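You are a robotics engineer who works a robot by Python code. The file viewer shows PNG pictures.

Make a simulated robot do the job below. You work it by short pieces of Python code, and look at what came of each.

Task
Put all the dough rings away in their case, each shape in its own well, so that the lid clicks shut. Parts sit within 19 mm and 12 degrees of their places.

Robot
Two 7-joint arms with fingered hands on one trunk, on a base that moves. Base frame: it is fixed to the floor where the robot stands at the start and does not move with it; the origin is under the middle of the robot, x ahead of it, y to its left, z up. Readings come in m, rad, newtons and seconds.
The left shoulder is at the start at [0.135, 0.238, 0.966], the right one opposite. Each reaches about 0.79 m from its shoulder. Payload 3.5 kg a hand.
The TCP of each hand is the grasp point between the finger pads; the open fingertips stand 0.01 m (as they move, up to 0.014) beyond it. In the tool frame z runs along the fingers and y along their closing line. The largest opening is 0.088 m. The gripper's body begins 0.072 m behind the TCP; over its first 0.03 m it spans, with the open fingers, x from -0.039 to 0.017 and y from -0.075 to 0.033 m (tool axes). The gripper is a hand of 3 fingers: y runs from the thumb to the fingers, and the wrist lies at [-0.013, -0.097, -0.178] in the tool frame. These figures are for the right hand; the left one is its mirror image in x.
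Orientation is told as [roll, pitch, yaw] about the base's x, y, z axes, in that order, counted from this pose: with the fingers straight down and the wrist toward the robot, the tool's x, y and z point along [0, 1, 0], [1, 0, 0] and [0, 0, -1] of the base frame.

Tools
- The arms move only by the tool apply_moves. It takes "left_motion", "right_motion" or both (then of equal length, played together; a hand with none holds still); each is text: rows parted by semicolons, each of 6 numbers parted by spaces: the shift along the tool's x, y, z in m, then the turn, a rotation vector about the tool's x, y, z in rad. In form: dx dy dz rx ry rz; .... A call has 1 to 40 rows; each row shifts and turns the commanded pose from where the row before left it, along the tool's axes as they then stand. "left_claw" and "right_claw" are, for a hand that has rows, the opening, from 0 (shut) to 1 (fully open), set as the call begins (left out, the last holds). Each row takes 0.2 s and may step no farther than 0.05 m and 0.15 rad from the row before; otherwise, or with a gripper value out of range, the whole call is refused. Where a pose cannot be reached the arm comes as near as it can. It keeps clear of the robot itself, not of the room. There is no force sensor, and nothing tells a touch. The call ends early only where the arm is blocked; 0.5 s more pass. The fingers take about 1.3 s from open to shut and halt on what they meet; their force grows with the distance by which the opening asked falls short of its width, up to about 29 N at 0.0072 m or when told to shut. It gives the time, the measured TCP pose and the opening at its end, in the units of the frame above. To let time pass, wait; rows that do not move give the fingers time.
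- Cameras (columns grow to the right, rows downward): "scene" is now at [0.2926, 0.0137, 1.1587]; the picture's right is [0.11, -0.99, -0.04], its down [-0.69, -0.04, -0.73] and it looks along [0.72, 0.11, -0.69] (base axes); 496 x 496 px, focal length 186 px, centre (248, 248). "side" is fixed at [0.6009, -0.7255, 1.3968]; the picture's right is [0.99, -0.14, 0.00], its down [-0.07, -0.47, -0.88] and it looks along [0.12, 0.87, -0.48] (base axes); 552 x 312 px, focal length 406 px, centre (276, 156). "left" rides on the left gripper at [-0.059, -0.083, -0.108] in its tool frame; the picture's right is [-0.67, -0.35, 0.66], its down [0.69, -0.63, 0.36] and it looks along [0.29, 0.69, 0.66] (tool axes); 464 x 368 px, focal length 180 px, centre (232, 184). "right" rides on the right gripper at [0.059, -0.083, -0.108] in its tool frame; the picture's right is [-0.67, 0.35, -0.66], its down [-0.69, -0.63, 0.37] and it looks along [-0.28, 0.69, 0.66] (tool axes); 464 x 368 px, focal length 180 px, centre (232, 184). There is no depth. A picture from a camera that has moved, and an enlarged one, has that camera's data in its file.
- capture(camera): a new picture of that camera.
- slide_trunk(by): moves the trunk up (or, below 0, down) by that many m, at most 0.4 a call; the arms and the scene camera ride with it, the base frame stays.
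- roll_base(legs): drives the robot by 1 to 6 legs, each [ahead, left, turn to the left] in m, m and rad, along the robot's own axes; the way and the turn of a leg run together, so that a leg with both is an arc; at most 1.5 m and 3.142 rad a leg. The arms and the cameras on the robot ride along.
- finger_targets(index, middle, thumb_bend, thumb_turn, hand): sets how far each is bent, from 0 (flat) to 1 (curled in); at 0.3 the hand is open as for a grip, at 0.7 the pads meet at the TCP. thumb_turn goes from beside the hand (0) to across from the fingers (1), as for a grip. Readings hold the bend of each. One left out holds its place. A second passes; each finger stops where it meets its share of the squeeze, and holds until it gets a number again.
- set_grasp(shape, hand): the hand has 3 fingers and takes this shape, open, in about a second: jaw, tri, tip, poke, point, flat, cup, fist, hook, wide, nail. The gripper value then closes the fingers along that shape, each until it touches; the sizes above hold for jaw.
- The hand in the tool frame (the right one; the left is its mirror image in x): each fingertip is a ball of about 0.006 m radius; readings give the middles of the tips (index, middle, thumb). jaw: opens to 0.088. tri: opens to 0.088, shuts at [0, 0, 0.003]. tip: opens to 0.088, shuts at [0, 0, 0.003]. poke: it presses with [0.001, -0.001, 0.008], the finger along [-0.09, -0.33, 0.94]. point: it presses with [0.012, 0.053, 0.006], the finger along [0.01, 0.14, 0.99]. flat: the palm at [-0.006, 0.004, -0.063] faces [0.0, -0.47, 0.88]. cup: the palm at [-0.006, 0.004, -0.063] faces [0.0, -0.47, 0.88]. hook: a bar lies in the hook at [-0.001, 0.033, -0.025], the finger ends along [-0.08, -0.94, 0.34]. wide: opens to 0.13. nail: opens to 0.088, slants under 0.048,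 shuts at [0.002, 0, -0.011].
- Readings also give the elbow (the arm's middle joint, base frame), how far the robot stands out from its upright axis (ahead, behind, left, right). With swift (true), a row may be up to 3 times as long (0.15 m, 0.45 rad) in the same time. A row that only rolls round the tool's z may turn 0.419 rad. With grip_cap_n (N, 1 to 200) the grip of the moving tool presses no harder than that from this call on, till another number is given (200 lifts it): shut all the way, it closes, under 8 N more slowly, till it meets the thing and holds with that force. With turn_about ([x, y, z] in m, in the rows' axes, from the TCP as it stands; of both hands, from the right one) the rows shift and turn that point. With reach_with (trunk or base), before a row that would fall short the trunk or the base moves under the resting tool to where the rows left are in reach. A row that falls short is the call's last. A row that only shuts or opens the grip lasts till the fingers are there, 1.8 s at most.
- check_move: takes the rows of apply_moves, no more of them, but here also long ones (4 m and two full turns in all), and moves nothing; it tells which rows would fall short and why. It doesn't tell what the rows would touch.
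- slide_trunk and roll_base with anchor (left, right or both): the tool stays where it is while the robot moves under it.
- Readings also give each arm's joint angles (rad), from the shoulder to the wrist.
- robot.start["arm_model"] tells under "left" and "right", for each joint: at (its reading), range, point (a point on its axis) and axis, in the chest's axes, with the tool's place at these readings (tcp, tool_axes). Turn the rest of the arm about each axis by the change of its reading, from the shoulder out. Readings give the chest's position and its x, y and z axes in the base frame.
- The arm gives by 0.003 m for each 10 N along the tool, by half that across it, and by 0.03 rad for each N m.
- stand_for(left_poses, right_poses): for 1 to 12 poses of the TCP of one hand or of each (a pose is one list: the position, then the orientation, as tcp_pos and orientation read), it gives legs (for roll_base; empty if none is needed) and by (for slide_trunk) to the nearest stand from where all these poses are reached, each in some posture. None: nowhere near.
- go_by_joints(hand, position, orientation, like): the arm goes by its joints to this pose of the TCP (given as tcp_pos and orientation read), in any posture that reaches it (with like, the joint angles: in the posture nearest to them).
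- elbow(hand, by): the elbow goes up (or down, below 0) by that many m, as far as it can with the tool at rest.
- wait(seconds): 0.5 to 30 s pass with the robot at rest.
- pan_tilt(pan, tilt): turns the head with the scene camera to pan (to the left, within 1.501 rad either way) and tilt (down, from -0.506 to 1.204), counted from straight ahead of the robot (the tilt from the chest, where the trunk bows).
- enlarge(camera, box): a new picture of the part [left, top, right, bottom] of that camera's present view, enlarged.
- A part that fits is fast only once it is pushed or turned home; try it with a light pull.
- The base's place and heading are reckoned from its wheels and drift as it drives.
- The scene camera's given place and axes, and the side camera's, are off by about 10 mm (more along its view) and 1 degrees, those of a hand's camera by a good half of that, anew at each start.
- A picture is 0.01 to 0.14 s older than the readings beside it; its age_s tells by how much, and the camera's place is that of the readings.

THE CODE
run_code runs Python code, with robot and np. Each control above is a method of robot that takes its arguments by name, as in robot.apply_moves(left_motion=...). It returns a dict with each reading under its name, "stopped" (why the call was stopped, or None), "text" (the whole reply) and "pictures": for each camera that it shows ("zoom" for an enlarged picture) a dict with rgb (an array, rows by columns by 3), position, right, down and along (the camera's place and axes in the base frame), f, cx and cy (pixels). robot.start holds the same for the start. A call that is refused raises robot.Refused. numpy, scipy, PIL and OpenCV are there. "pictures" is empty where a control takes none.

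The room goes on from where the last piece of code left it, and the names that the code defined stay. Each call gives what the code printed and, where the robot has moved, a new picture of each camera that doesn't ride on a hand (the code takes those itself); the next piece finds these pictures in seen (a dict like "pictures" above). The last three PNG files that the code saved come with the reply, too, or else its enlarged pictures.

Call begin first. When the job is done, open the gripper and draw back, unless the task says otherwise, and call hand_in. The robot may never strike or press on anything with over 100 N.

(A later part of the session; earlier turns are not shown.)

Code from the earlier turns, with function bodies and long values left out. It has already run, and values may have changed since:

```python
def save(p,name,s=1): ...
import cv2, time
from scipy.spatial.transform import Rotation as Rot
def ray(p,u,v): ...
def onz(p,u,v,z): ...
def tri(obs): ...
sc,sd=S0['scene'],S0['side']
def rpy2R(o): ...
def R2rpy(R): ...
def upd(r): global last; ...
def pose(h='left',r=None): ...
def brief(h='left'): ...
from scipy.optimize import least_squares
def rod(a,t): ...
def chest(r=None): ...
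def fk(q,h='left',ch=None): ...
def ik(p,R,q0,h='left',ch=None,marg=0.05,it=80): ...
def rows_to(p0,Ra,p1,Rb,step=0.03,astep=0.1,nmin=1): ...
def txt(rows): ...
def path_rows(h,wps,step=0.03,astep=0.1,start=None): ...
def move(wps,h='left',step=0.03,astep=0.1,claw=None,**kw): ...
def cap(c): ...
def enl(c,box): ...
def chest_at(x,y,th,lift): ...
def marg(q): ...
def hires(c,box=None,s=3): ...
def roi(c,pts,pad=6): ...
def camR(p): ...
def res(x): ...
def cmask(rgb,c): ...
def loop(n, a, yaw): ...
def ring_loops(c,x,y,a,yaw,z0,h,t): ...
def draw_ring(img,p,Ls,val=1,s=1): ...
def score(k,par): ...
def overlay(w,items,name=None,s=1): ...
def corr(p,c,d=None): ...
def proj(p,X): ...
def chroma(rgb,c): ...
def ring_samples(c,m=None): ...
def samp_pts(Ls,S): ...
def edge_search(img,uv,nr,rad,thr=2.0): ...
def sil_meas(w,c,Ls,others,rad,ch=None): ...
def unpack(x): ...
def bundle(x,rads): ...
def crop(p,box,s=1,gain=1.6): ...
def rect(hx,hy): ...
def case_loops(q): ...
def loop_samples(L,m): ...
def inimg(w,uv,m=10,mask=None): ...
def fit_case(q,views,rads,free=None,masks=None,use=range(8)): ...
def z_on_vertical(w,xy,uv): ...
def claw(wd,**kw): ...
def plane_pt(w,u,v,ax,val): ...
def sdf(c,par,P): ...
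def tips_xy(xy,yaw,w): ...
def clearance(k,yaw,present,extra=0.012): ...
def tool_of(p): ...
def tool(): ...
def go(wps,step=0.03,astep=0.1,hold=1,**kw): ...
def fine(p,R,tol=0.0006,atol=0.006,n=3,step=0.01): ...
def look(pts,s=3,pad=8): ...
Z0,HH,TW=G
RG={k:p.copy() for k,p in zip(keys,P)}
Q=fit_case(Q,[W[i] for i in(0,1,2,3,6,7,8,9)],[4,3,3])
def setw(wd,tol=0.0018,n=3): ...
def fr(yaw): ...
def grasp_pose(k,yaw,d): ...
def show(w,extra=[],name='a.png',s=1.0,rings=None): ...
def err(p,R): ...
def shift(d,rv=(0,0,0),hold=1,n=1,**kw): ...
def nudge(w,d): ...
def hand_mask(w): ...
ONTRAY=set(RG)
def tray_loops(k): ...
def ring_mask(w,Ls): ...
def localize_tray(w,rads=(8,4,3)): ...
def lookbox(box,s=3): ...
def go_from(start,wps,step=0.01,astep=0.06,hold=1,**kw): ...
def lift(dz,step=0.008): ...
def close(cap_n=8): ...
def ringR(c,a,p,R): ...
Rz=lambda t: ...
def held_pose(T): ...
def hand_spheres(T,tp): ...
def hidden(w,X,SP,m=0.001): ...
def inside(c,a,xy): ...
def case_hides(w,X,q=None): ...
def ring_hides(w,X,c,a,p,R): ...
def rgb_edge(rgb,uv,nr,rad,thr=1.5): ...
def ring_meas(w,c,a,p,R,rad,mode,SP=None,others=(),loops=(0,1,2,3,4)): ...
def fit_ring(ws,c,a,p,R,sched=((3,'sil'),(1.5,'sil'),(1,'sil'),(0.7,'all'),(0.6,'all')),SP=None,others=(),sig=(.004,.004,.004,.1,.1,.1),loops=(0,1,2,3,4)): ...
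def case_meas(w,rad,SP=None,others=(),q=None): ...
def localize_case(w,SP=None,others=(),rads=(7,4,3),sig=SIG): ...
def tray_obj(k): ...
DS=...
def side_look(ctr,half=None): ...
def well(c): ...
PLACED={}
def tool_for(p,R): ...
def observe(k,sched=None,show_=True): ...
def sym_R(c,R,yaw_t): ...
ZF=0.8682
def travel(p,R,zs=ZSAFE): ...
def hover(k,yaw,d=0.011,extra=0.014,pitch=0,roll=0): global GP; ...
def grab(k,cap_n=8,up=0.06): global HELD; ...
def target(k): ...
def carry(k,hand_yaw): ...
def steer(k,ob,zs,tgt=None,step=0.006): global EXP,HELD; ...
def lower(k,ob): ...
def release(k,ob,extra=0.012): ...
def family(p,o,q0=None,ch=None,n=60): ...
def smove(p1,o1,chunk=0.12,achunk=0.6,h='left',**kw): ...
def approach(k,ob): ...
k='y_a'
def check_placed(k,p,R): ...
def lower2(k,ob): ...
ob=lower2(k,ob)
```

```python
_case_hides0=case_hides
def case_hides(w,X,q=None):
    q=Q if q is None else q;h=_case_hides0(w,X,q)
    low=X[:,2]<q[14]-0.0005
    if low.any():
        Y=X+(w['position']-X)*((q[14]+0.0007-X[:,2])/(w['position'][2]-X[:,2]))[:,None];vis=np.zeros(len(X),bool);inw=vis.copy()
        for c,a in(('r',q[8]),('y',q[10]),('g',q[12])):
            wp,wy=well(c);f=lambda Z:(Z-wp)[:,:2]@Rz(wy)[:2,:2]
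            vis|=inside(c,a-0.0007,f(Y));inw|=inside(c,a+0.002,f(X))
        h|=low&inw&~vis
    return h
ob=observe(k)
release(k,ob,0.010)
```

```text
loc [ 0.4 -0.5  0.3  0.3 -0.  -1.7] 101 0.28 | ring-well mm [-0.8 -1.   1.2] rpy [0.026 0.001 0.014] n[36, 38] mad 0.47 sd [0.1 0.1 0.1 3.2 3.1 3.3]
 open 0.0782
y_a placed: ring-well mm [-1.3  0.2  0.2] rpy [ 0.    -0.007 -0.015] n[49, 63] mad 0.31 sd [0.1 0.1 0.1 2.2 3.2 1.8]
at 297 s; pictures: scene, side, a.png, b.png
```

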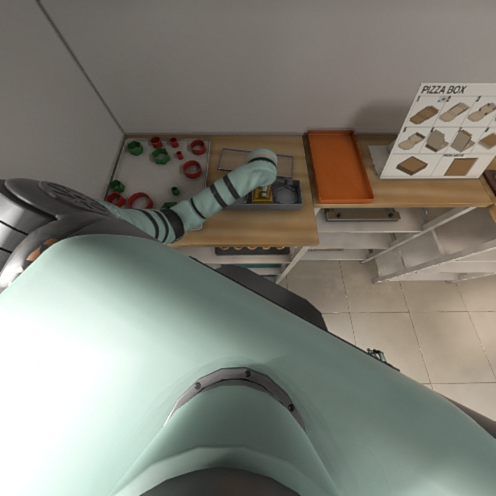

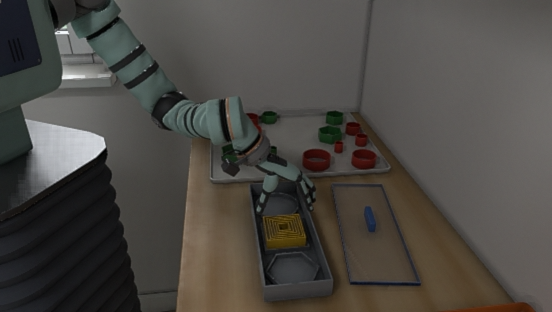

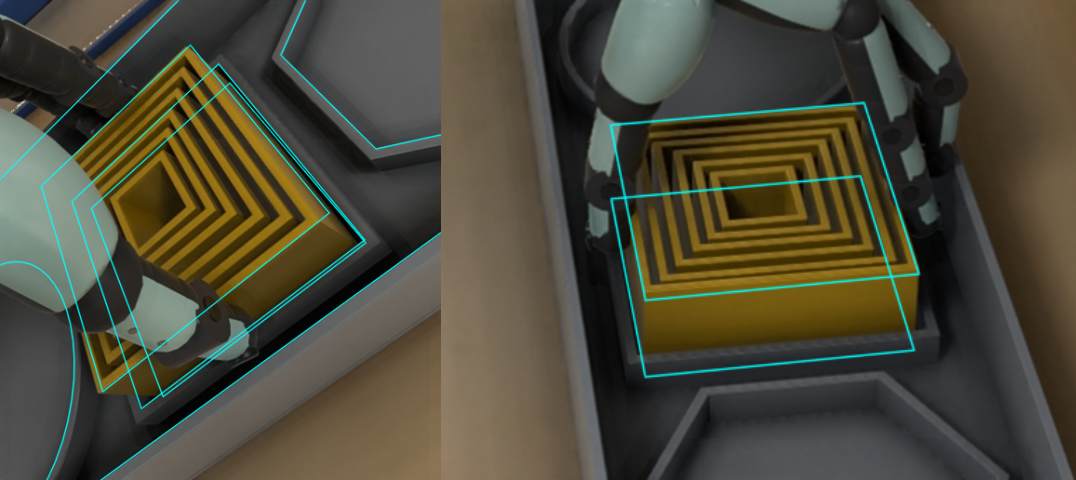

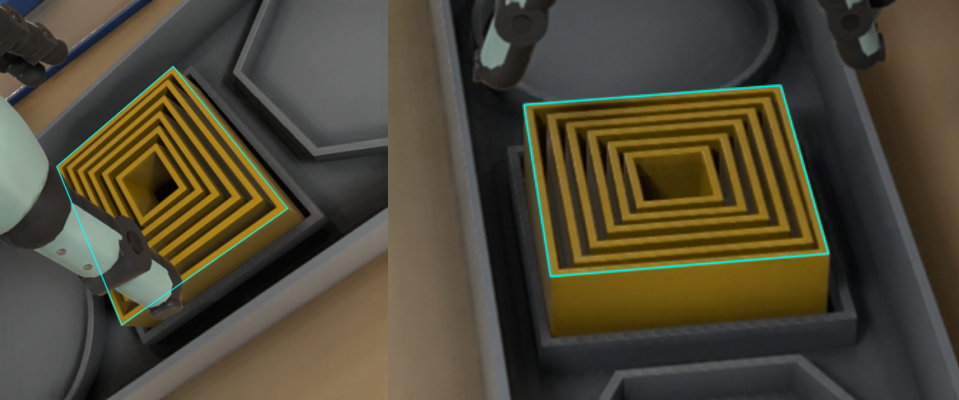

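```python
k='g_e';hover(k,RG[k][3]-np.pi/3,d=0.011);grab(k);ob=carry(k,-0.524)
```

```text
left p [0.7253, 0.2299, 0.9642] o [-0.004, -0.005, -0.372] w 0.083 elb [0.3941, 0.4261, 1.1638] q [-0.377, 1.068, 0.197, 1.95, 1.176, -1.075, 0.618] out [0.401, 0.26, 0.576, 0.482]
Traceback (most recent call last):
  File "code43", line 2, in <module>
    k='g_e';hover(k,RG[k][3]-np.pi/3,d=0.011);grab(k);ob=carry(k,-0.524)
            ~~~~~^^^^^^^^^^^^^^^^^^^^^^^^^^^^
  File "code34", line 12, in hover
    travel(gp+[0,0,0.06],R);setw(min(0.088,2*RG[k][2]+extra));smove(gp+[0,0,0.028],R)
    ~~~~~~^^^^^^^^^^^^^^^^^
  File "code34", line 7, in travel
    smove([p[0],p[1],max(zs,p[2])],R)
    ~~~~~^^^^^^^^^^^^^^^^^^^^^^^^^^^^
  File "code37", line 10, in smove
    if el[1]>0.405 or (el[2]<0.995 and el[0]>0.42): brief();raise RuntimeError('elbow')
                                                            ^^^^^^^^^^^^^^^^^^^^^^^^^^^
RuntimeError: elbow
at 302 s; pictures: scene, side
```

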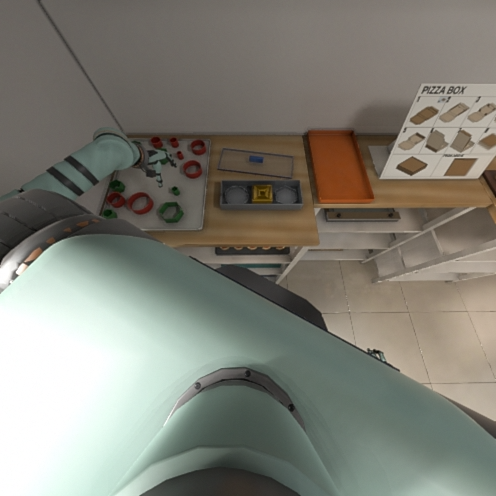

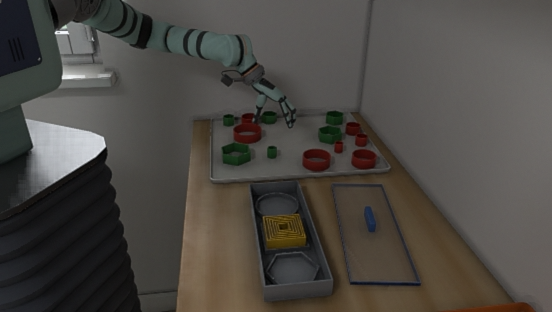

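```python
def smove(p1,o1,chunk=0.1,achunk=0.5,h='left',**kw):
    p0,Ra=pose(h);p1=np.array(p1,float);Rb=o1 if np.shape(o1)==(3,3) else rpy2R(o1)
    rv=Rot.from_matrix(Rb@Ra.T).as_rotvec()
    n=int(max(1,np.ceil(np.linalg.norm(p1-p0)/chunk),np.ceil(np.linalg.norm(rv)/achunk)))
    for i in range(1,n+1):
        el=last['left_elbow']
        if el[1]>0.35 and el[2]>1.075 and pose()[0][2]>0.94:
            upd(robot.elbow(hand='left',by=float(max(-0.1,1.05-el[2]))));print('  elbow lowered',el,last['left_elbow'])
        e=move([(p0+(p1-p0)*i/n,Rot.from_rotvec(rv*i/n).as_matrix()@Ra)],h,**kw)
        el=last['left_elbow']
        if last.get('stopped') or np.linalg.norm(e[:3])>0.008: brief();raise RuntimeError('move short %s'%e)
        if el[1]>0.41 or (el[2]<0.995 and el[0]>0.42): brief();raise RuntimeError('elbow')
    return e
k='g_e';hover(k,RG[k][3],d=0.011);grab(k);travel([0.73,0.1,0.965],[0,0,0.2]);ob=carry(k,-0.524)
```

```text
elbow lowered [0.3941, 0.4261, 1.1638] [0.3738, 0.3464, 1.0681]
g_e seen offset mm [-1.1 -1.1  0.1] dyaw 0.005 n[87] mad 0.22 sd [0.1 0.1 0.2 0.7 0.7 7.5] open 0.0375 elbow [0.3753, 0.2442, 1.0153]
 gripped 0.0172 of 0.0236 after lift 0.0171 [[-0.005, 0.0147, 0.0029], [0.0093, 0.0152, 0.0044], [-0.0006, -0.0187, 0.0034]]
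 elbow [0.5036, 0.106, 1.0567] q [0.557, 0.237, -0.497, 1.515, 0.564, -1.564, 1.089]
 loc [ 0.6 -0.5  0.4 -0.2  0.1  0.4] 181 0.3 | ring-well mm [-0.5  1.8 40.4] rpy [ 0.006  0.028 -0.564] n[66, 111] mad 0.43 sd [0.1 0.1 0.1 4.5 4.1 7.6]
at 324 s; pictures: scene, side, a.png
```

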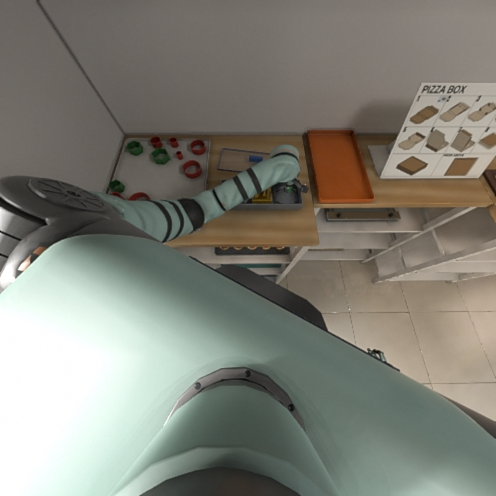

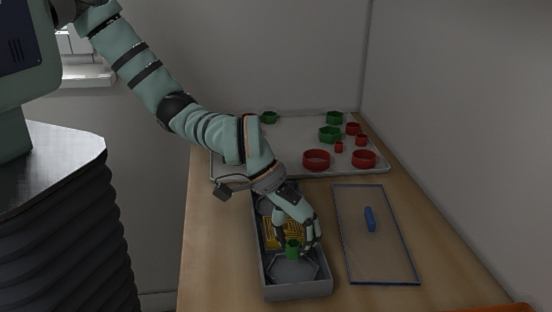

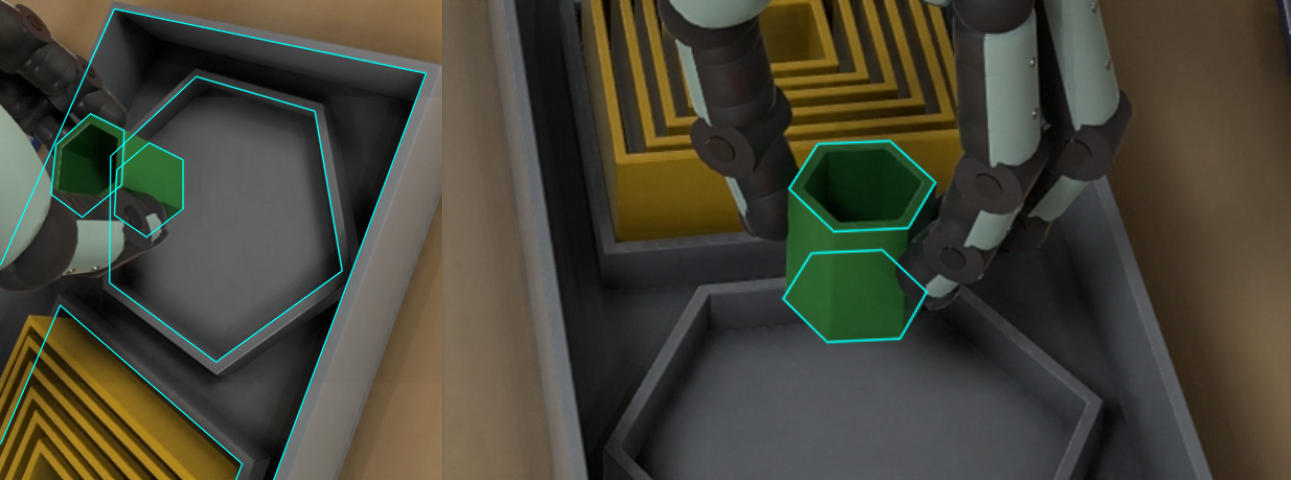

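```python
def first(k,ob):
    steer(k,ob,[0.035,0.005]);ob=observe(k);steer(k,ob,[0.004,0.0002],step=0.003);return observe(k)
ob=first(k,ob);release(k,ob)
k='g_a';travel([0.72,0.1,0.965],[0,0,0.2]);travel([0.64,0.36,0.965],[0,0,0.93]);setw(0.046)
w=hover(k,RG[k][3]+np.pi/3,d=0.011,extra=0.013)
show(w,[tray_loops(k)[0],np.array([[xx,0.514,0.861] for xx in np.linspace(0.52,0.8,30)])],'a.png',1.5)
uv=proj(nudge(sd,DS),pose()[0]+[0,0,0.05]);save(enl('side',[uv[0]-60,uv[1]-35,uv[0]+60,uv[1]+40]),'c.png')
```

```text
in-hand change [-0.1 -1.9  1.1] [0.028 0.004 0.036]
 loc [ 1.3  0.1 -0.1 -0.   3.8 -0.8] 151 0.33 | ring-well mm [-0.3 -0.6  5.4] rpy [ 0.014  0.007 -0.52 ] n[66, 110] mad 0.47 sd [0.1 0.1 0.1 5.  3.9 8.1]
   in-hand change [ 0.4 -0.1 -0.1] [ 0.002  0.018 -0.001]
 loc [ 1.1 -0.8  0.1 -0.2  3.3 -0.2] 153 0.37 | ring-well mm [ 0.1 -0.1  1. ] rpy [-0.     0.001 -0.524] n[66, 112] mad 0.41 sd [0.  0.1 0.1 4.8 3.7 7.1]
 open 0.0339
g_e placed: ring-well mm [-0.1 -0.4 -0.2] rpy [-0.005  0.004 -0.526] n[101, 115] mad 0.39 sd [0.1 0.1 0.1 4.4 3.6 7.3]
g_a seen offset mm [0.9 0.7 0.9] dyaw 0.005 n[88] mad 0.19 sd [0.1 0.2 0.2 0.8 0.7 5.2] open 0.0481 elbow [0.2702, 0.3486, 1.0604]
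at 346 s; pictures: scene, side, b.png, a.png, c.png
```

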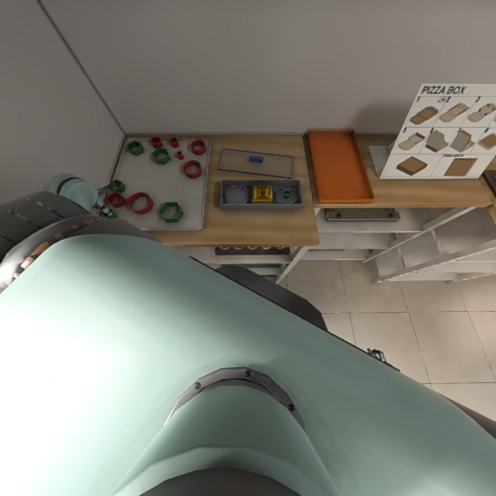

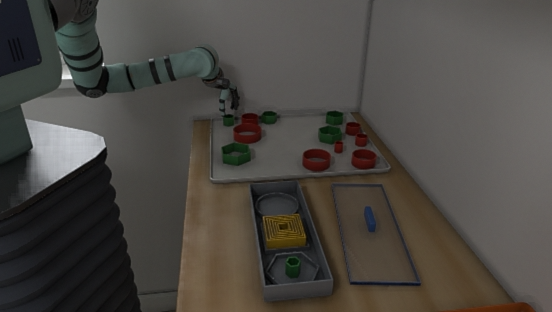

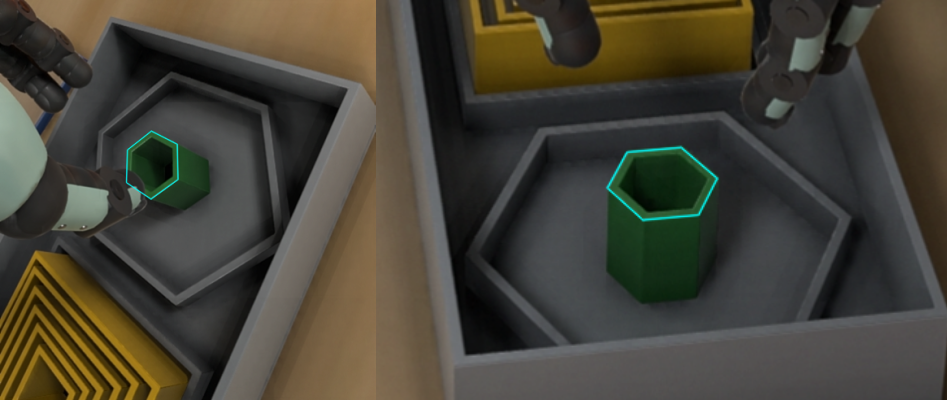

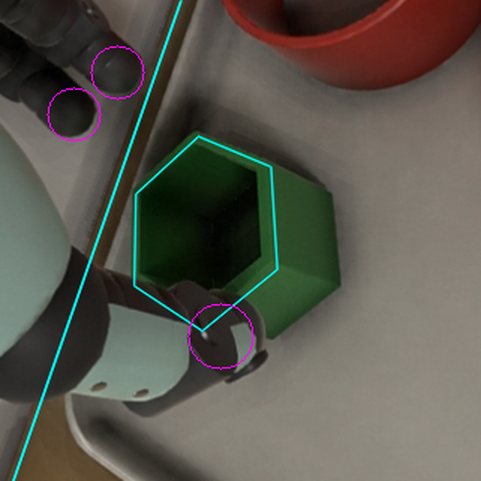

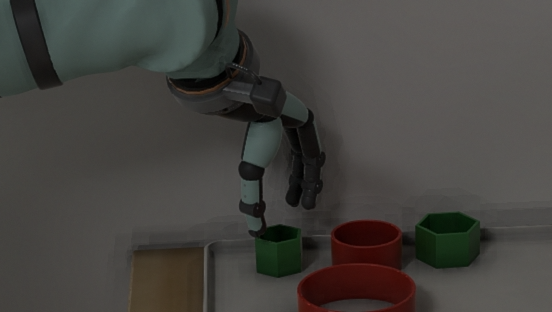

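```python
def refit_case():
    global Q
    ws=nudge(hires('side',[240,172,345,306],4),DS);SP=hand_spheres(tool(),np.array(last['left_fingertips']));q=Q.copy()
    for rad in(4,3):
        Ms=case_meas(ws,rad,SP,list(PLACED.values()),q);X,uv,nr=[np.vstack(a) for a in zip(*Ms)]
        f=lambda d:(X-np.r_[q[:2],0])@Rz(d[2]).T+np.r_[q[:2]+d[:2],0]
        s=least_squares(lambda d:((proj(ws,f(d))-uv)*nr).sum(1),np.zeros(3),loss='cauchy',f_scale=0.7,x_scale=1e-3);q[:3]+=s.x
    print('case shift',np.round((q-Q)[:3]*1000,2),len(X),np.median(np.abs(s.fun)));return q
q_=refit_case()
GP=(GP[0]+[0,0,0.002],)+GP[1:]
grab(k);travel([0.66,0.34,0.965],[0,0,0.8]);travel([0.72,0.1,0.965],[0,0,0.2]);ob=carry(k,-0.524);ob=approach(k,ob)
```

```text
case shift [ 0.22 -0.01  0.47] 496 0.27122287749385604
 gripped 0.0282 of 0.0336 after lift 0.0282 [[-0.0055, 0.0189, 0.0036], [0.0086, 0.0201, 0.0028], [-0.0011, -0.023, 0.0024]]
 elbow [0.4979, 0.1056, 1.0552] q [0.55, 0.215, -0.476, 1.513, 0.552, -1.571, 1.073]
 loc [ 0.4 -0.2 -0.1 -1.1  0.1 -0.1] 186 0.31 | ring-well mm [-1.3  0.2 41.6] rpy [-0.004  0.014 -1.532] n[73, 105] mad 0.53 sd [0.1 0.1 0.1 3.8 3.  6. ]
   in-hand change [ 0.4 -1.4  0.3] [ 0.009  0.009 -0.043]
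 loc [ 0.6 -0.5  0.3 -0.2  0.5 -0.8] 181 0.31 | ring-well mm [ 0.4 -0.1 31.7] rpy [-0.007 -0.008 -1.607] n[74, 101] mad 0.62 sd [0.1 0.1 0.1 3.3 2.6 5. ]
   in-hand change [0.6 0.1 0. ] [-0.001 -0.011  0.036]
 loc [ 1.4 -0.5 -0.  -0.4  0.6 -0.9] 176 0.31 | ring-well mm [ 0.1 -0.5 31.1] rpy [ 0.     0.003 -1.573] n[74, 102] mad 0.51 sd [0.1 0.1 0.1 3.4 2.7 4.9]
at 365 s; pictures: scene, side, a.png
```

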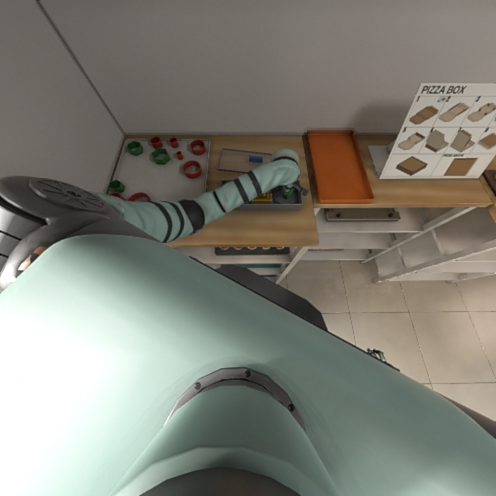

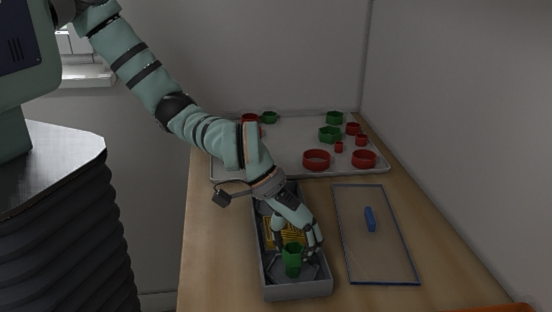

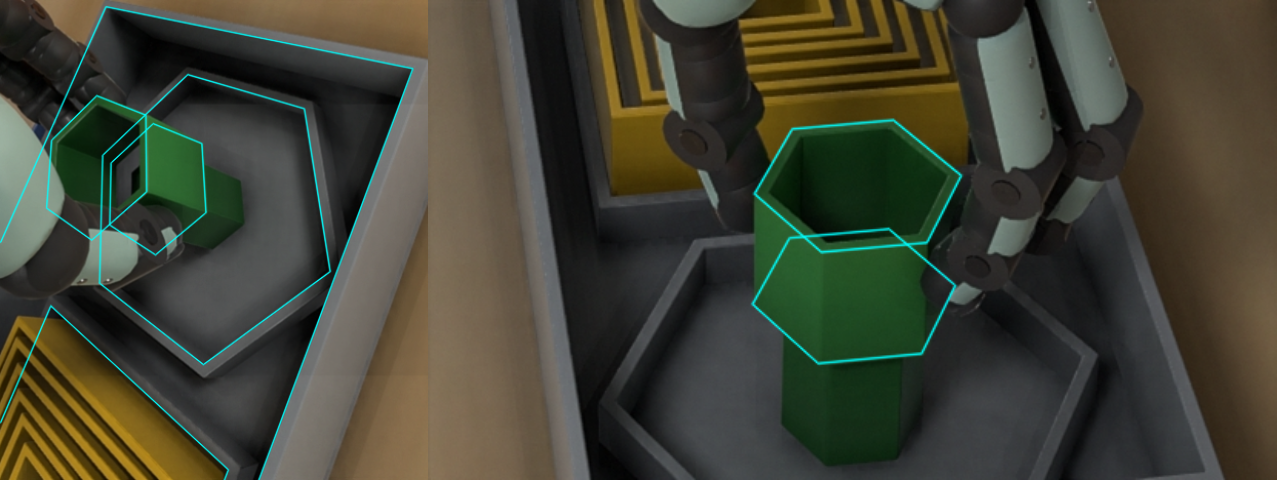

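```python
ob=lower(k,ob);release(k,ob)
travel([0.83,0.15,0.97],[0,0,0.1]);brief()
def trunk_to(lift_):
    by=lift_-(-last['trunk travel left (down, up)'][0]-0.075)
    upd(robot.slide_trunk(by=float(by),anchor='left'));print(' trunk',last['trunk travel left (down, up)'],last['chest position'],'elbow',last['left_elbow'],'right',last['right_tcp_pos'])
trunk_to(0.2);brief();print(last['chest axes'])
save(cap('side'),'c.png',2)
```

```text
in-hand change [ 0.  -0.1 -0.1] [0.    0.001 0.001]
 loc [ 0.6 -1.3  0.  -0.3  2.7 -0.7] 144 0.31 | ring-well mm [-0.2  0.4  0.5] rpy [-0.003  0.014 -1.57 ] n[65, 101] mad 0.40 sd [0.1 0.1 0.1 3.5 3.5 4.5]
 open 0.0439
g_a placed: ring-well mm [ 0.2  0.3 -0.2] rpy [-0.002  0.005 -1.574] n[91, 115] mad 0.41 sd [0.1 0.1 0.1 3.8 4.4 5. ]
left p [0.8304, 0.1497, 0.969] o [-0.002, -0.002, 0.105] w 0.0443 elb [0.4847, 0.2781, 1.0697] q [0.216, 0.642, 0.124, 1.686, 0.777, -1.67, 1.114] out [0.513, 0.259, 0.519, 0.483]
 trunk [-0.275, 0.179] [0.1888, -0.0379, 1.2] elbow [0.5276, 0.2756, 0.9937] right [0.1035, -0.4473, 0.6635]
left p [0.83, 0.148, 0.9702] o [-0.002, -0.002, 0.105] w 0.0443 elb [0.5276, 0.2756, 0.9937] q [0.333, 0.728, 0.267, 1.894, 1.084, -2.094, 1.29] out [0.514, 0.251, 0.519, 0.48]
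[[0.8725, -0.4809, -0.0862], [0.4827, 0.8758, -0.0001], [0.0756, -0.0415, 0.9963]]
at 378 s; pictures: scene, side, a.png, b.png, c.png
```

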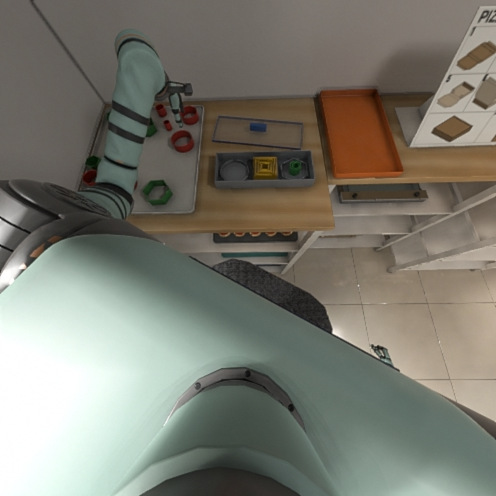

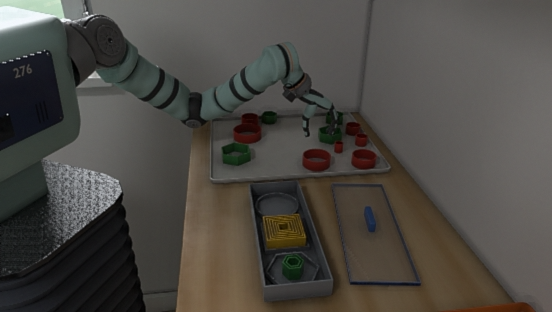

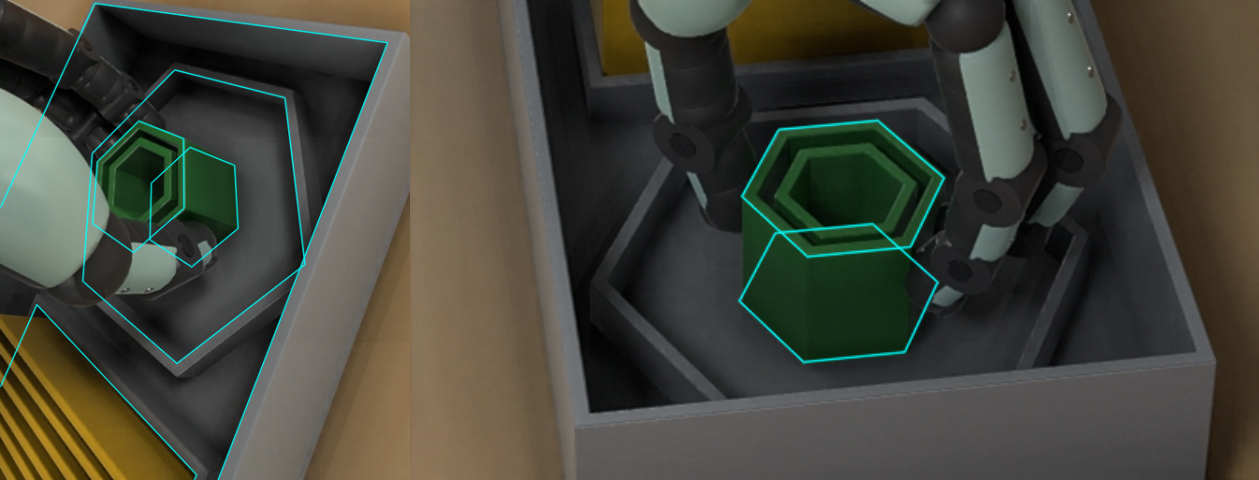

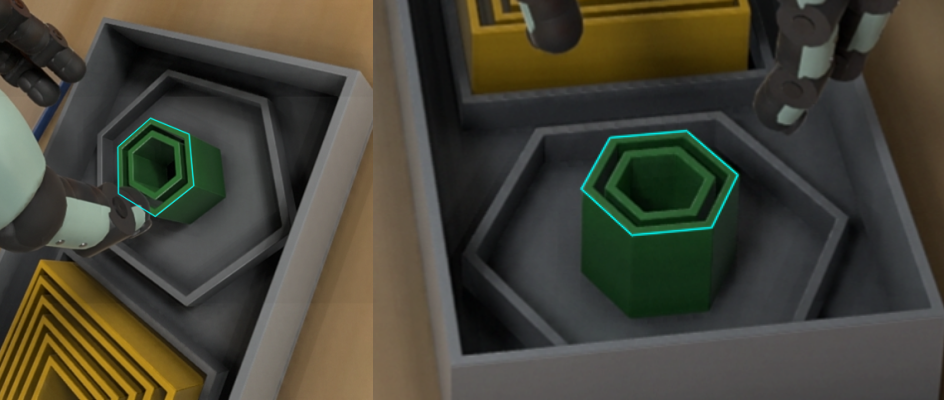

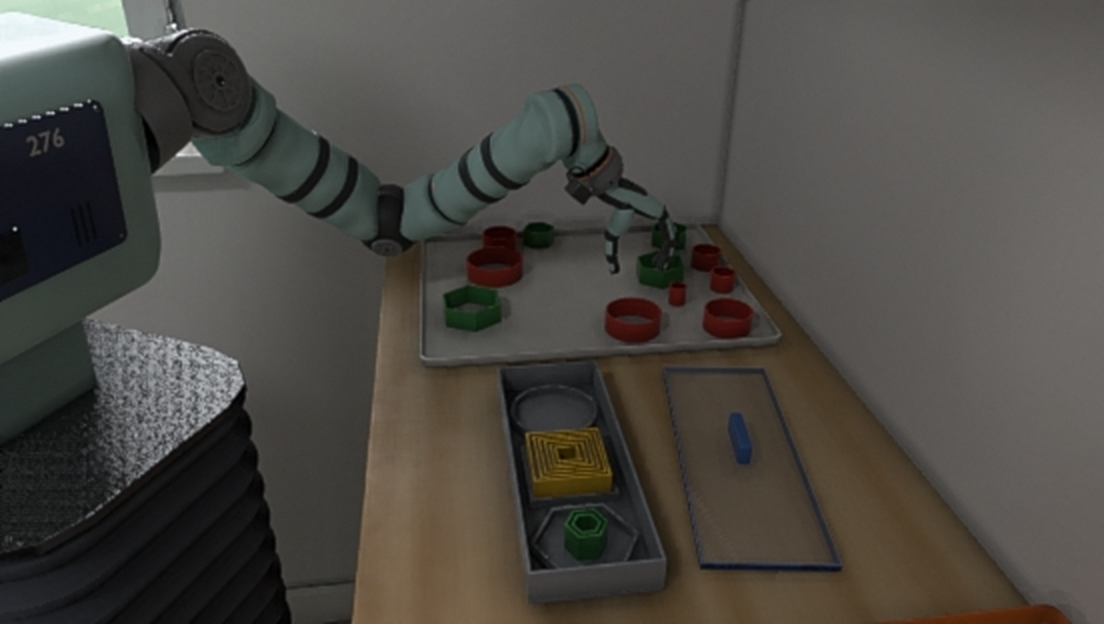

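```python
bx,by_,bth=last['robot x, y, heading'];print(bx,by_,bth)
q0=np.array(last['left_joint angles'])
for lf in(0.2,0.16,0.12,0.08):
    ch=chest_at(bx,by_,bth,lf);s=''
    for k,yw in(('r_g',0.1),('r_c',0.1),('r_b',0.25),('g_c',0.71),('r_f',0.1),('g_d',-0.11),('g_d',0.94)):
        for z in(0.885,0.95):
            q,e,pts=ik(np.r_[RG[k][:2],z],rpy2R([0,0,yw]),q0,ch=ch,it=200)
            s+=' %s q4=%.2f e%.0f ez%.2f|'%(k if z<0.9 else '',q[3],e*1000,pts[3][2])
    print(lf,s)
wsd=nudge(cap('side'),DS)
for uv in[(122,190),(143,300)]:print([plane_pt(wsd,*uv,1,y) for y in(-0.1,0,0.05)])
```

```text
0.1918 -0.0383 -0.507
0.2  r_g q4=1.35 e0 ez1.01|  q4=1.43 e0 ez1.03| r_c q4=0.71 e0 ez1.07|  q4=0.85 e0 ez1.08| r_b q4=0.39 e0 ez1.11|  q4=0.63 e0 ez1.11| g_c q4=0.38 e0 ez1.11|  q4=0.63 e0 ez1.11| r_f q4=1.11 e0 ez1.03|  q4=1.21 e0 ez1.05| g_d q4=1.17 e0 ez1.03|  q4=1.26 e0 ez1.04| g_d q4=1.19 e0 ez1.01|  q4=1.28 e0 ez1.03|
0.16  r_g q4=1.48 e0 ez0.97|  q4=1.53 e0 ez0.99| r_c q4=0.94 e0 ez1.02|  q4=1.00 e0 ez1.04| r_b q4=0.74 e0 ez1.04|  q4=0.82 e0 ez1.06| g_c q4=0.72 e0 ez1.04|  q4=0.80 e0 ez1.07| r_f q4=1.28 e0 ez0.98|  q4=1.34 e0 ez1.01| g_d q4=1.31 e0 ez0.99|  q4=1.35 e0 ez1.01| g_d q4=1.34 e0 ez0.97|  q4=1.39 e0 ez1.00|
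0.12  r_g q4=1.59 e0 ez0.94|  q4=1.60 e0 ez0.96| r_c q4=1.09 e0 ez0.98|  q4=1.11 e0 ez1.01| r_b q4=0.91 e0 ez1.00|  q4=0.93 e0 ez1.03| g_c q4=0.89 e0 ez1.00|  q4=0.90 e0 ez1.03| r_f q4=1.41 e0 ez0.95|  q4=1.43 e0 ez0.97| g_d q4=1.40 e0 ez0.96|  q4=1.41 e0 ez0.98| g_d q4=1.45 e0 ez0.94|  q4=1.46 e0 ez0.97|
0.08  r_g q4=1.66 e0 ez0.90|  q4=1.64 e0 ez0.93| r_c q4=1.19 e0 ez0.95|  q4=1.16 e0 ez0.98| r_b q4=1.02 e0 ez0.96|  q4=0.99 e0 ez1.00| g_c q4=0.98 e0 ez0.97|  q4=0.95 e0 ez1.01| r_f q4=1.50 e0 ez0.91|  q4=1.49 e0 ez0.94| g_d q4=1.47 e0 ez0.92|  q4=1.44 e0 ez0.95| g_d q4=1.53 e0 ez0.91|  q4=1.51 e0 ez0.94|
[array([ 0.4158, -0.1   ,  1.0004]), array([0.3867, 0.    , 0.9371]), array([0.3721, 0.05  , 0.9054])]
[array([ 0.4116, -0.1   ,  0.7273]), array([0.3817, 0.    , 0.6205]), array([0.3668, 0.05  , 0.5672])]
at 378 s; pictures: none, as the robot has not moved
```

```python
VIA=([0.87,0.2,0.975],[0,0,0.1])
upd(robot.elbow(hand='left',by=0.03))
k='r_g';hover(k,0.1,d=0.011);grab(k);travel(*VIA);trunk_to(0.3);ob=carry(k,0)
```

```text
r_g seen offset mm [-1.2  0.   0.8] dyaw 0.000 n[108] mad 0.15 sd [ 0.2  0.2  0.3  0.7  0.7 25.2] open 0.0383 elbow [0.5439, 0.3114, 1.0334]
 gripped 0.0175 of 0.0236 after lift 0.0177 [[-0.0046, 0.0132, 0.0038], [0.0098, 0.0155, 0.0035], [-0.0004, -0.0162, 0.0023]]
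 trunk [-0.375, 0.079] [0.1707, -0.0276, 1.298] elbow [0.5089, 0.3099, 1.1086] right [0.1016, -0.4465, 0.7627]
 elbow [0.4479, 0.2301, 1.035] q [0.182, 0.45, -0.304, 1.937, 0.567, -1.864, 1.517]
 loc [ 0.3  0.7  0.   0.3 -0.3 -0.9] 141 0.34 | ring-well mm [ 1.8  4.1 40.4] rpy [0.013 0.01  0.121] n[68, 125] mad 0.37 sd [  0.1   0.1   0.1   3.6   5.  374.1]
at 399 s; pictures: scene, side, a.png
```

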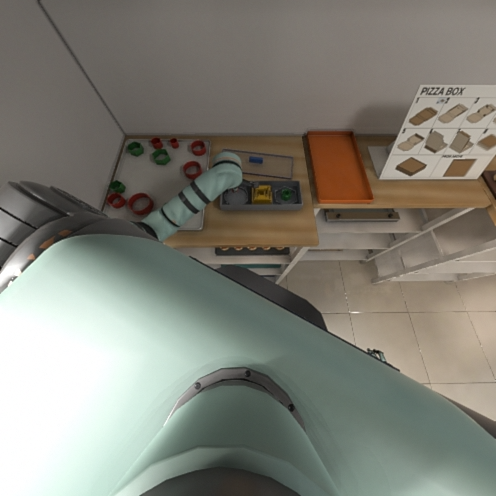

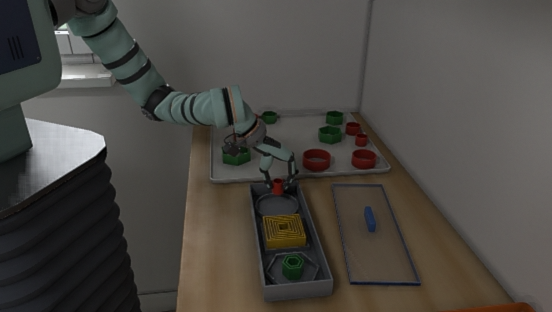

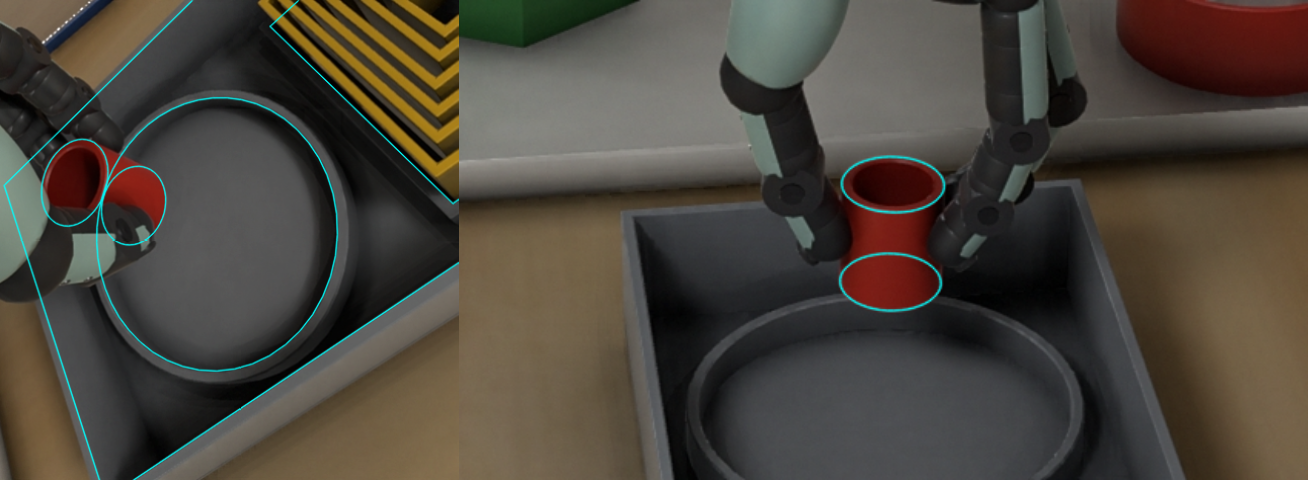

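```python
ob=first(k,ob);release(k,ob)
travel(*VIA);trunk_to(0.18)
k='r_c';setw(0.046);hover(k,0.1,d=0.009,extra=0.013);grab(k);travel(*VIA);trunk_to(0.3);ob=carry(k,0);ob=approach(k,ob)
```

```text
in-hand change [2.3 0.5 1.1] [ 0.011  0.012 -0.209]
 loc [-0.7 -0.4  0.6 -0.1 -0.5 -1.3] 125 0.35 | ring-well mm [-0.8 -0.3  5. ] rpy [0.005 0.013 0.256] n[70, 124] mad 0.40 sd [ 0.1  0.1  0.1  3.4  4.  62.1]
   in-hand change [-0.6 -0.5 -0.3] [ 0.01   0.004 -0.142]
 loc [ 0.7 -0.   0.4  0.4 -2.  -1.7] 125 0.3 | ring-well mm [ 0.5 -0.   0.5] rpy [-0.011 -0.023  0.397] n[70, 123] mad 0.43 sd [  0.1   0.1   0.1   4.1   4.4 107.4]
 open 0.033
r_g placed: ring-well mm [-0.1  0.4 -0.5] rpy [ 0.003 -0.002  0.555] n[99, 124] mad 0.28 sd [  0.    0.1   0.1   3.4   3.2 460.1]
 trunk [-0.255, 0.199] [0.1945, -0.0399, 1.1812] elbow [0.5427, 0.3227, 1.0344] right [0.1029, -0.4471, 0.6441]
r_c seen offset mm [-0.6 -1.2 -0.9] dyaw 0.000 n[118] mad 0.24 sd [ 0.2  0.1  0.3  0.8  0.8 23.6] open 0.0479 elbow [0.6038, 0.2726, 1.065]
 gripped 0.0257 of 0.0336 after lift 0.0267 [[-0.0048, 0.0186, 0.0031], [0.0088, 0.0187, 0.0029], [0.0009, -0.0217, 0.0013]]
 trunk [-0.375, 0.079] [0.1711, -0.0266, 1.2993] elbow [0.5072, 0.3072, 1.1079] right [0.1016, -0.4465, 0.7633]
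 elbow [0.4515, 0.2284, 1.0346] q [0.182, 0.447, -0.302, 1.95, 0.574, -1.876, 1.515]
 loc [-0.5 -0.   1.2 -0.2 -0.4 -0.3] 141 0.32 | ring-well mm [-1.4  0.8 39.8] rpy [-0.004  0.015  0.094] n[80, 115] mad 0.39 sd [  0.1   0.1   0.1   3.3   3.4 460.7]
   in-hand change [ 0.8 -0.5  1.4] [ 0.015 -0.005 -0.191]
 loc [-0.8 -0.5  0.5 -0.1  0.3 -0.2] 140 0.31 | ring-well mm [-0.6  0.1 31.3] rpy [-0.008 -0.004  0.219] n[81, 115] mad 0.38 sd [  0.1   0.1   0.1   3.8   4.3 292.2]
at 435 s; pictures: scene, side, b.png, a.png
```

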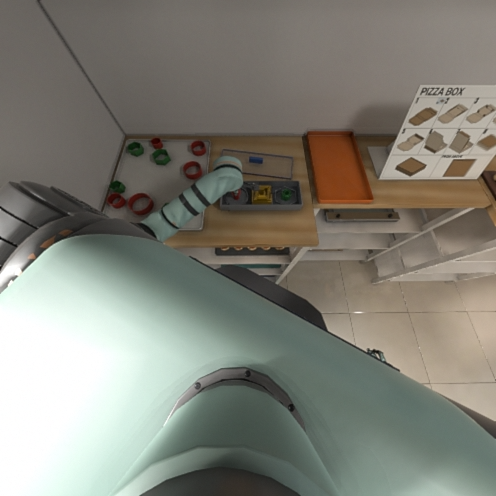

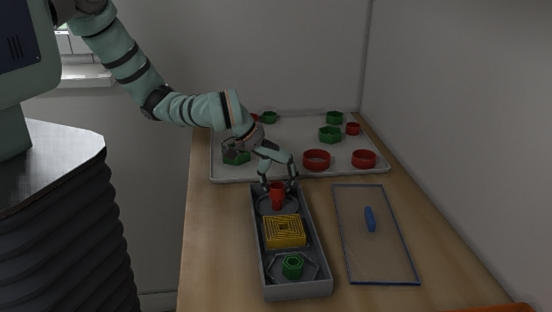

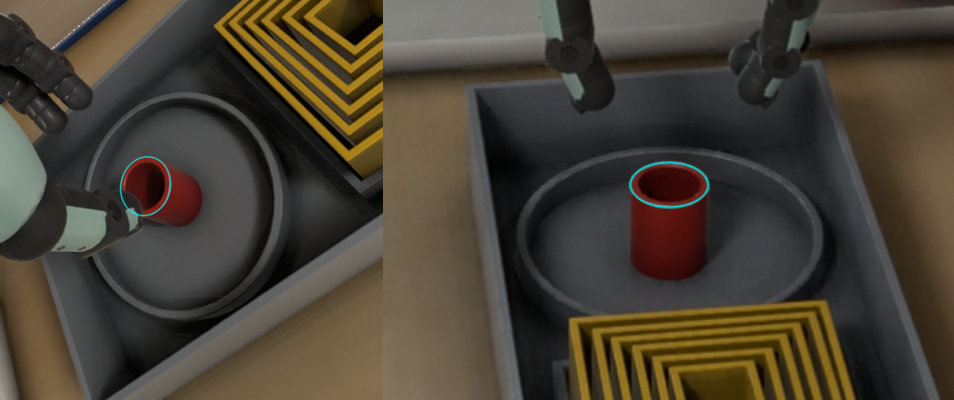

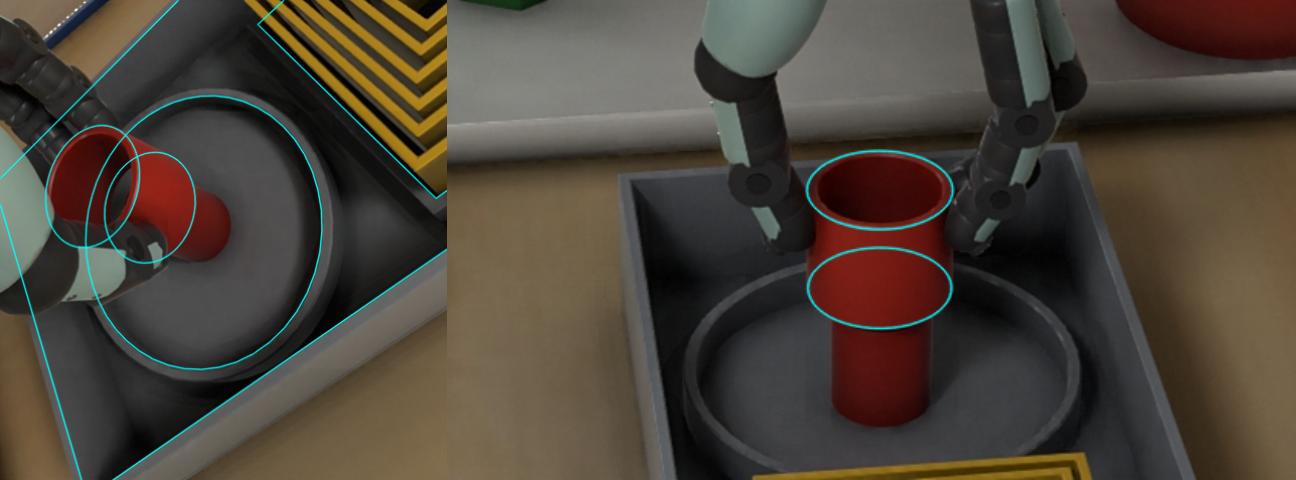

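```python
_fit0=fit_ring
def fit_ring(ws,c,a,p,R,sig=(.004,.004,.004,.1,.1,.1),**kw):
    if c=='r':sig=tuple(sig[:5])+(0.0003,)
    return _fit0(ws,c,a,p,R,sig=sig,**kw)
ob=lower(k,ob);release(k,ob)
travel(*VIA);trunk_to(0.165)
k='r_b';setw(0.056);hover(k,0.3,d=0.009,extra=0.013);grab(k);travel(*VIA);trunk_to(0.3);ob=carry(k,0);ob=approach(k,ob)
```

```text
in-hand change [0.1 0.1 0.1] [-0.001  0.002 -0.125]
 loc [ 0.  -0.3 -0.1 -0.8 -0.7  0.4] 122 0.43 | ring-well mm [ 0.2 -0.   0.2] rpy [0.008 0.004 0.218] n[71, 115] mad 0.36 sd [0.1 0.1 0.1 2.9 3.6 0.2]
 open 0.0449
r_c placed: ring-well mm [ 0.2  0.  -0.4] rpy [ 0.004 -0.002  0.218] n[95, 123] mad 0.29 sd [0.1 0.1 0.1 3.1 3.5 0.2]
 trunk [-0.24, 0.214] [0.1986, -0.0422, 1.1638] elbow [0.5505, 0.3345, 1.027] right [0.1037, -0.4472, 0.6292]
r_b seen offset mm [-0.1  0.8 -0.3] dyaw 0.000 n[102] mad 0.24 sd [0.1 0.1 0.2 0.9 0.7 0.2] open 0.0566 elbow [0.6075, 0.2849, 1.0694]
 gripped 0.0364 of 0.0436 after lift 0.0364 [[-0.0053, 0.0235, 0.0027], [0.0092, 0.0235, 0.0027], [-0.0003, -0.0259, 0.0029]]
 trunk [-0.375, 0.079] [0.1696, -0.0268, 1.3014] elbow [0.5071, 0.3083, 1.1154] right [0.1017, -0.447, 0.7615]
 elbow [0.4506, 0.2351, 1.0337] q [0.18, 0.454, -0.311, 1.957, 0.574, -1.878, 1.522]
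 loc [ 0.5 -0.5  0.4 -0.3 -0.2 -1.7] 140 0.31 | ring-well mm [-1.9  2.1 41.2] rpy [-0.006 -0.002 -0.308] n[78, 108] mad 0.39 sd [0.1 0.1 0.1 2.3 2.5 0.2]
   in-hand change [1.5 0.3 0.9] [ 0.005 -0.007 -0.   ]
 loc [-0.4 -0.8 -0.5 -0.3 -0.1 -0.6] 129 0.32 | ring-well mm [ 0.4  0.3 30.3] rpy [ 0.002  0.005 -0.304] n[78, 109] mad 0.40 sd [0.1 0.1 0.1 2.3 2.5 0.2]
at 472 s; pictures: scene, side, b.png, a.png
```

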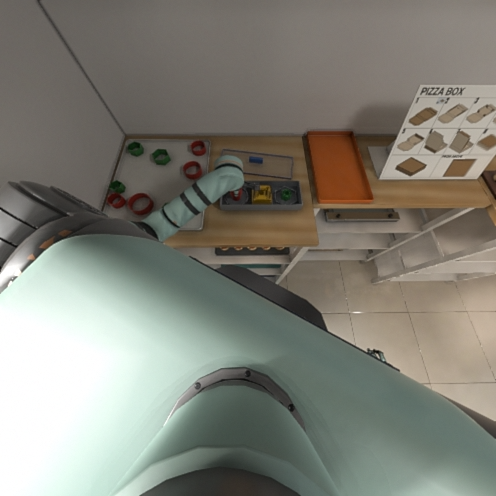

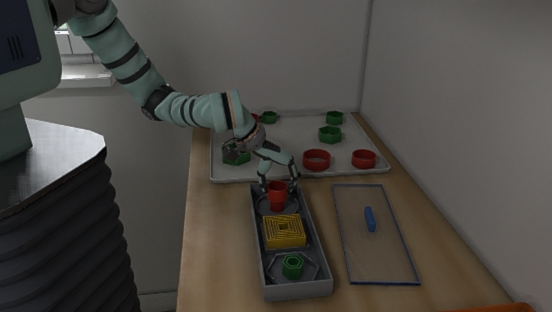

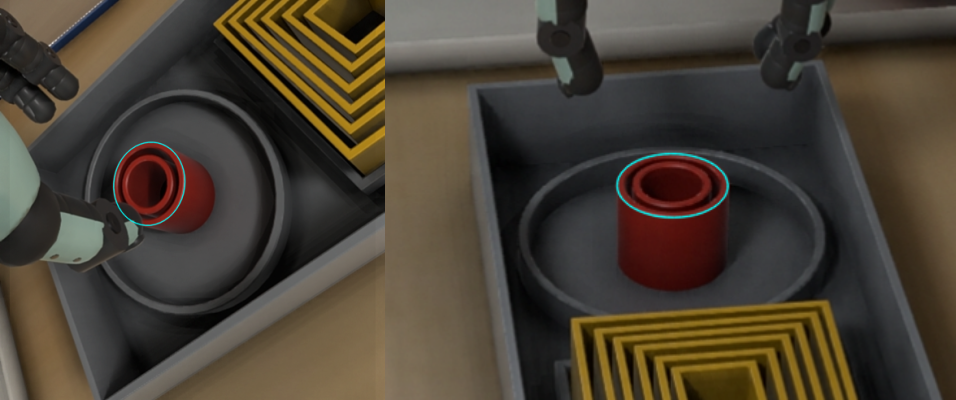

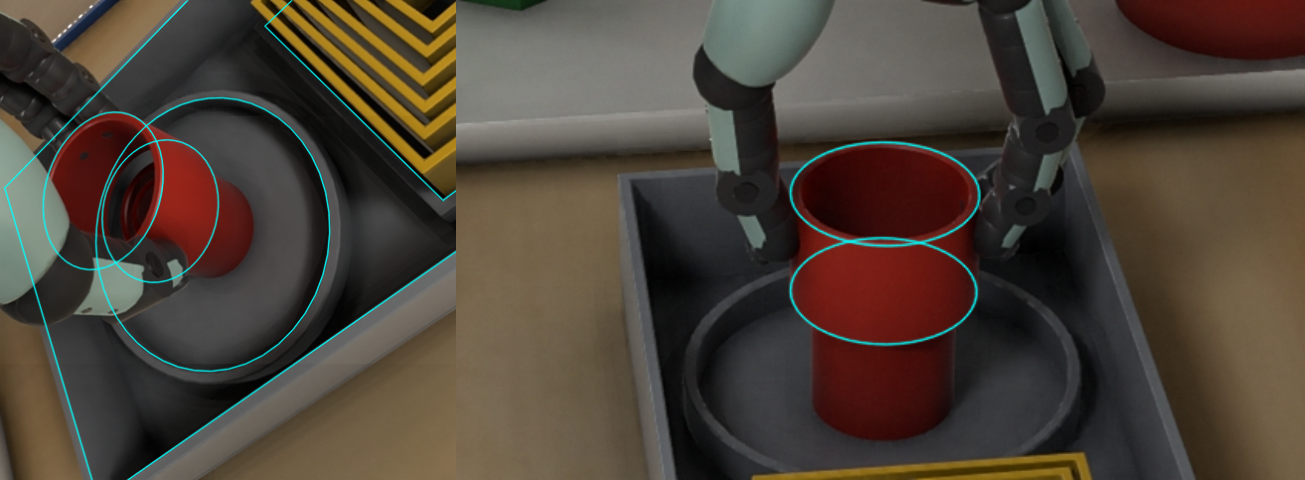

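```python
ob=lower(k,ob);release(k,ob)
def wall_y(k,yaw,w):
    f,l=fr(yaw);pts=[(0.016,w/2+0.013),(0.024,0.04),(0.039,0.0),(0.039,-0.05)]
    return max([RG[k][1]+l[1]*x+f[1]*y for x,y in pts]+[RG[k][1]+l[1]*0.013-f[1]*0.097+0.06])
for k_ in('r_a','g_b'):
    ys=np.arange(0.3,1.7,0.15) if k_=='r_a' else RG[k_][3]+np.array([0,np.pi/3])
    print(k_,' '.join('%.2f:%d/%.3f'%(y,1000*clearance(k_,y,ONTRAY),wall_y(k_,y,2*RG[k_][2]+0.012)) for y in ys))
```

```text
in-hand change [-0.1 -0.1 -0.2] [ 0.003 -0.001  0.   ]
 loc [-0.6  0.6  0.6  0.7 -0.5 -1.3] 126 0.47 | ring-well mm [0.7 0.3 0.6] rpy [ 0.003  0.004 -0.304] n[67, 108] mad 0.34 sd [0.1 0.1 0.1 2.6 3.1 0.2]
 open 0.0542
r_b placed: ring-well mm [ 0.7  0.6 -0.5] rpy [ 0.006 -0.002 -0.304] n[99, 120] mad 0.32 sd [0.1 0.1 0.1 3.2 3.4 0.2]
r_a 0.30:-3/0.496 0.45:-5/0.491 0.60:-1/0.494 0.75:3/0.497 0.90:8/0.498 1.05:13/0.500 1.20:11/0.500 1.35:10/0.500 1.50:10/0.499 1.65:12/0.496
g_b 0.56:3/0.505 1.61:36/0.504
at 476 s; pictures: scene, side, a.png, b.png
```

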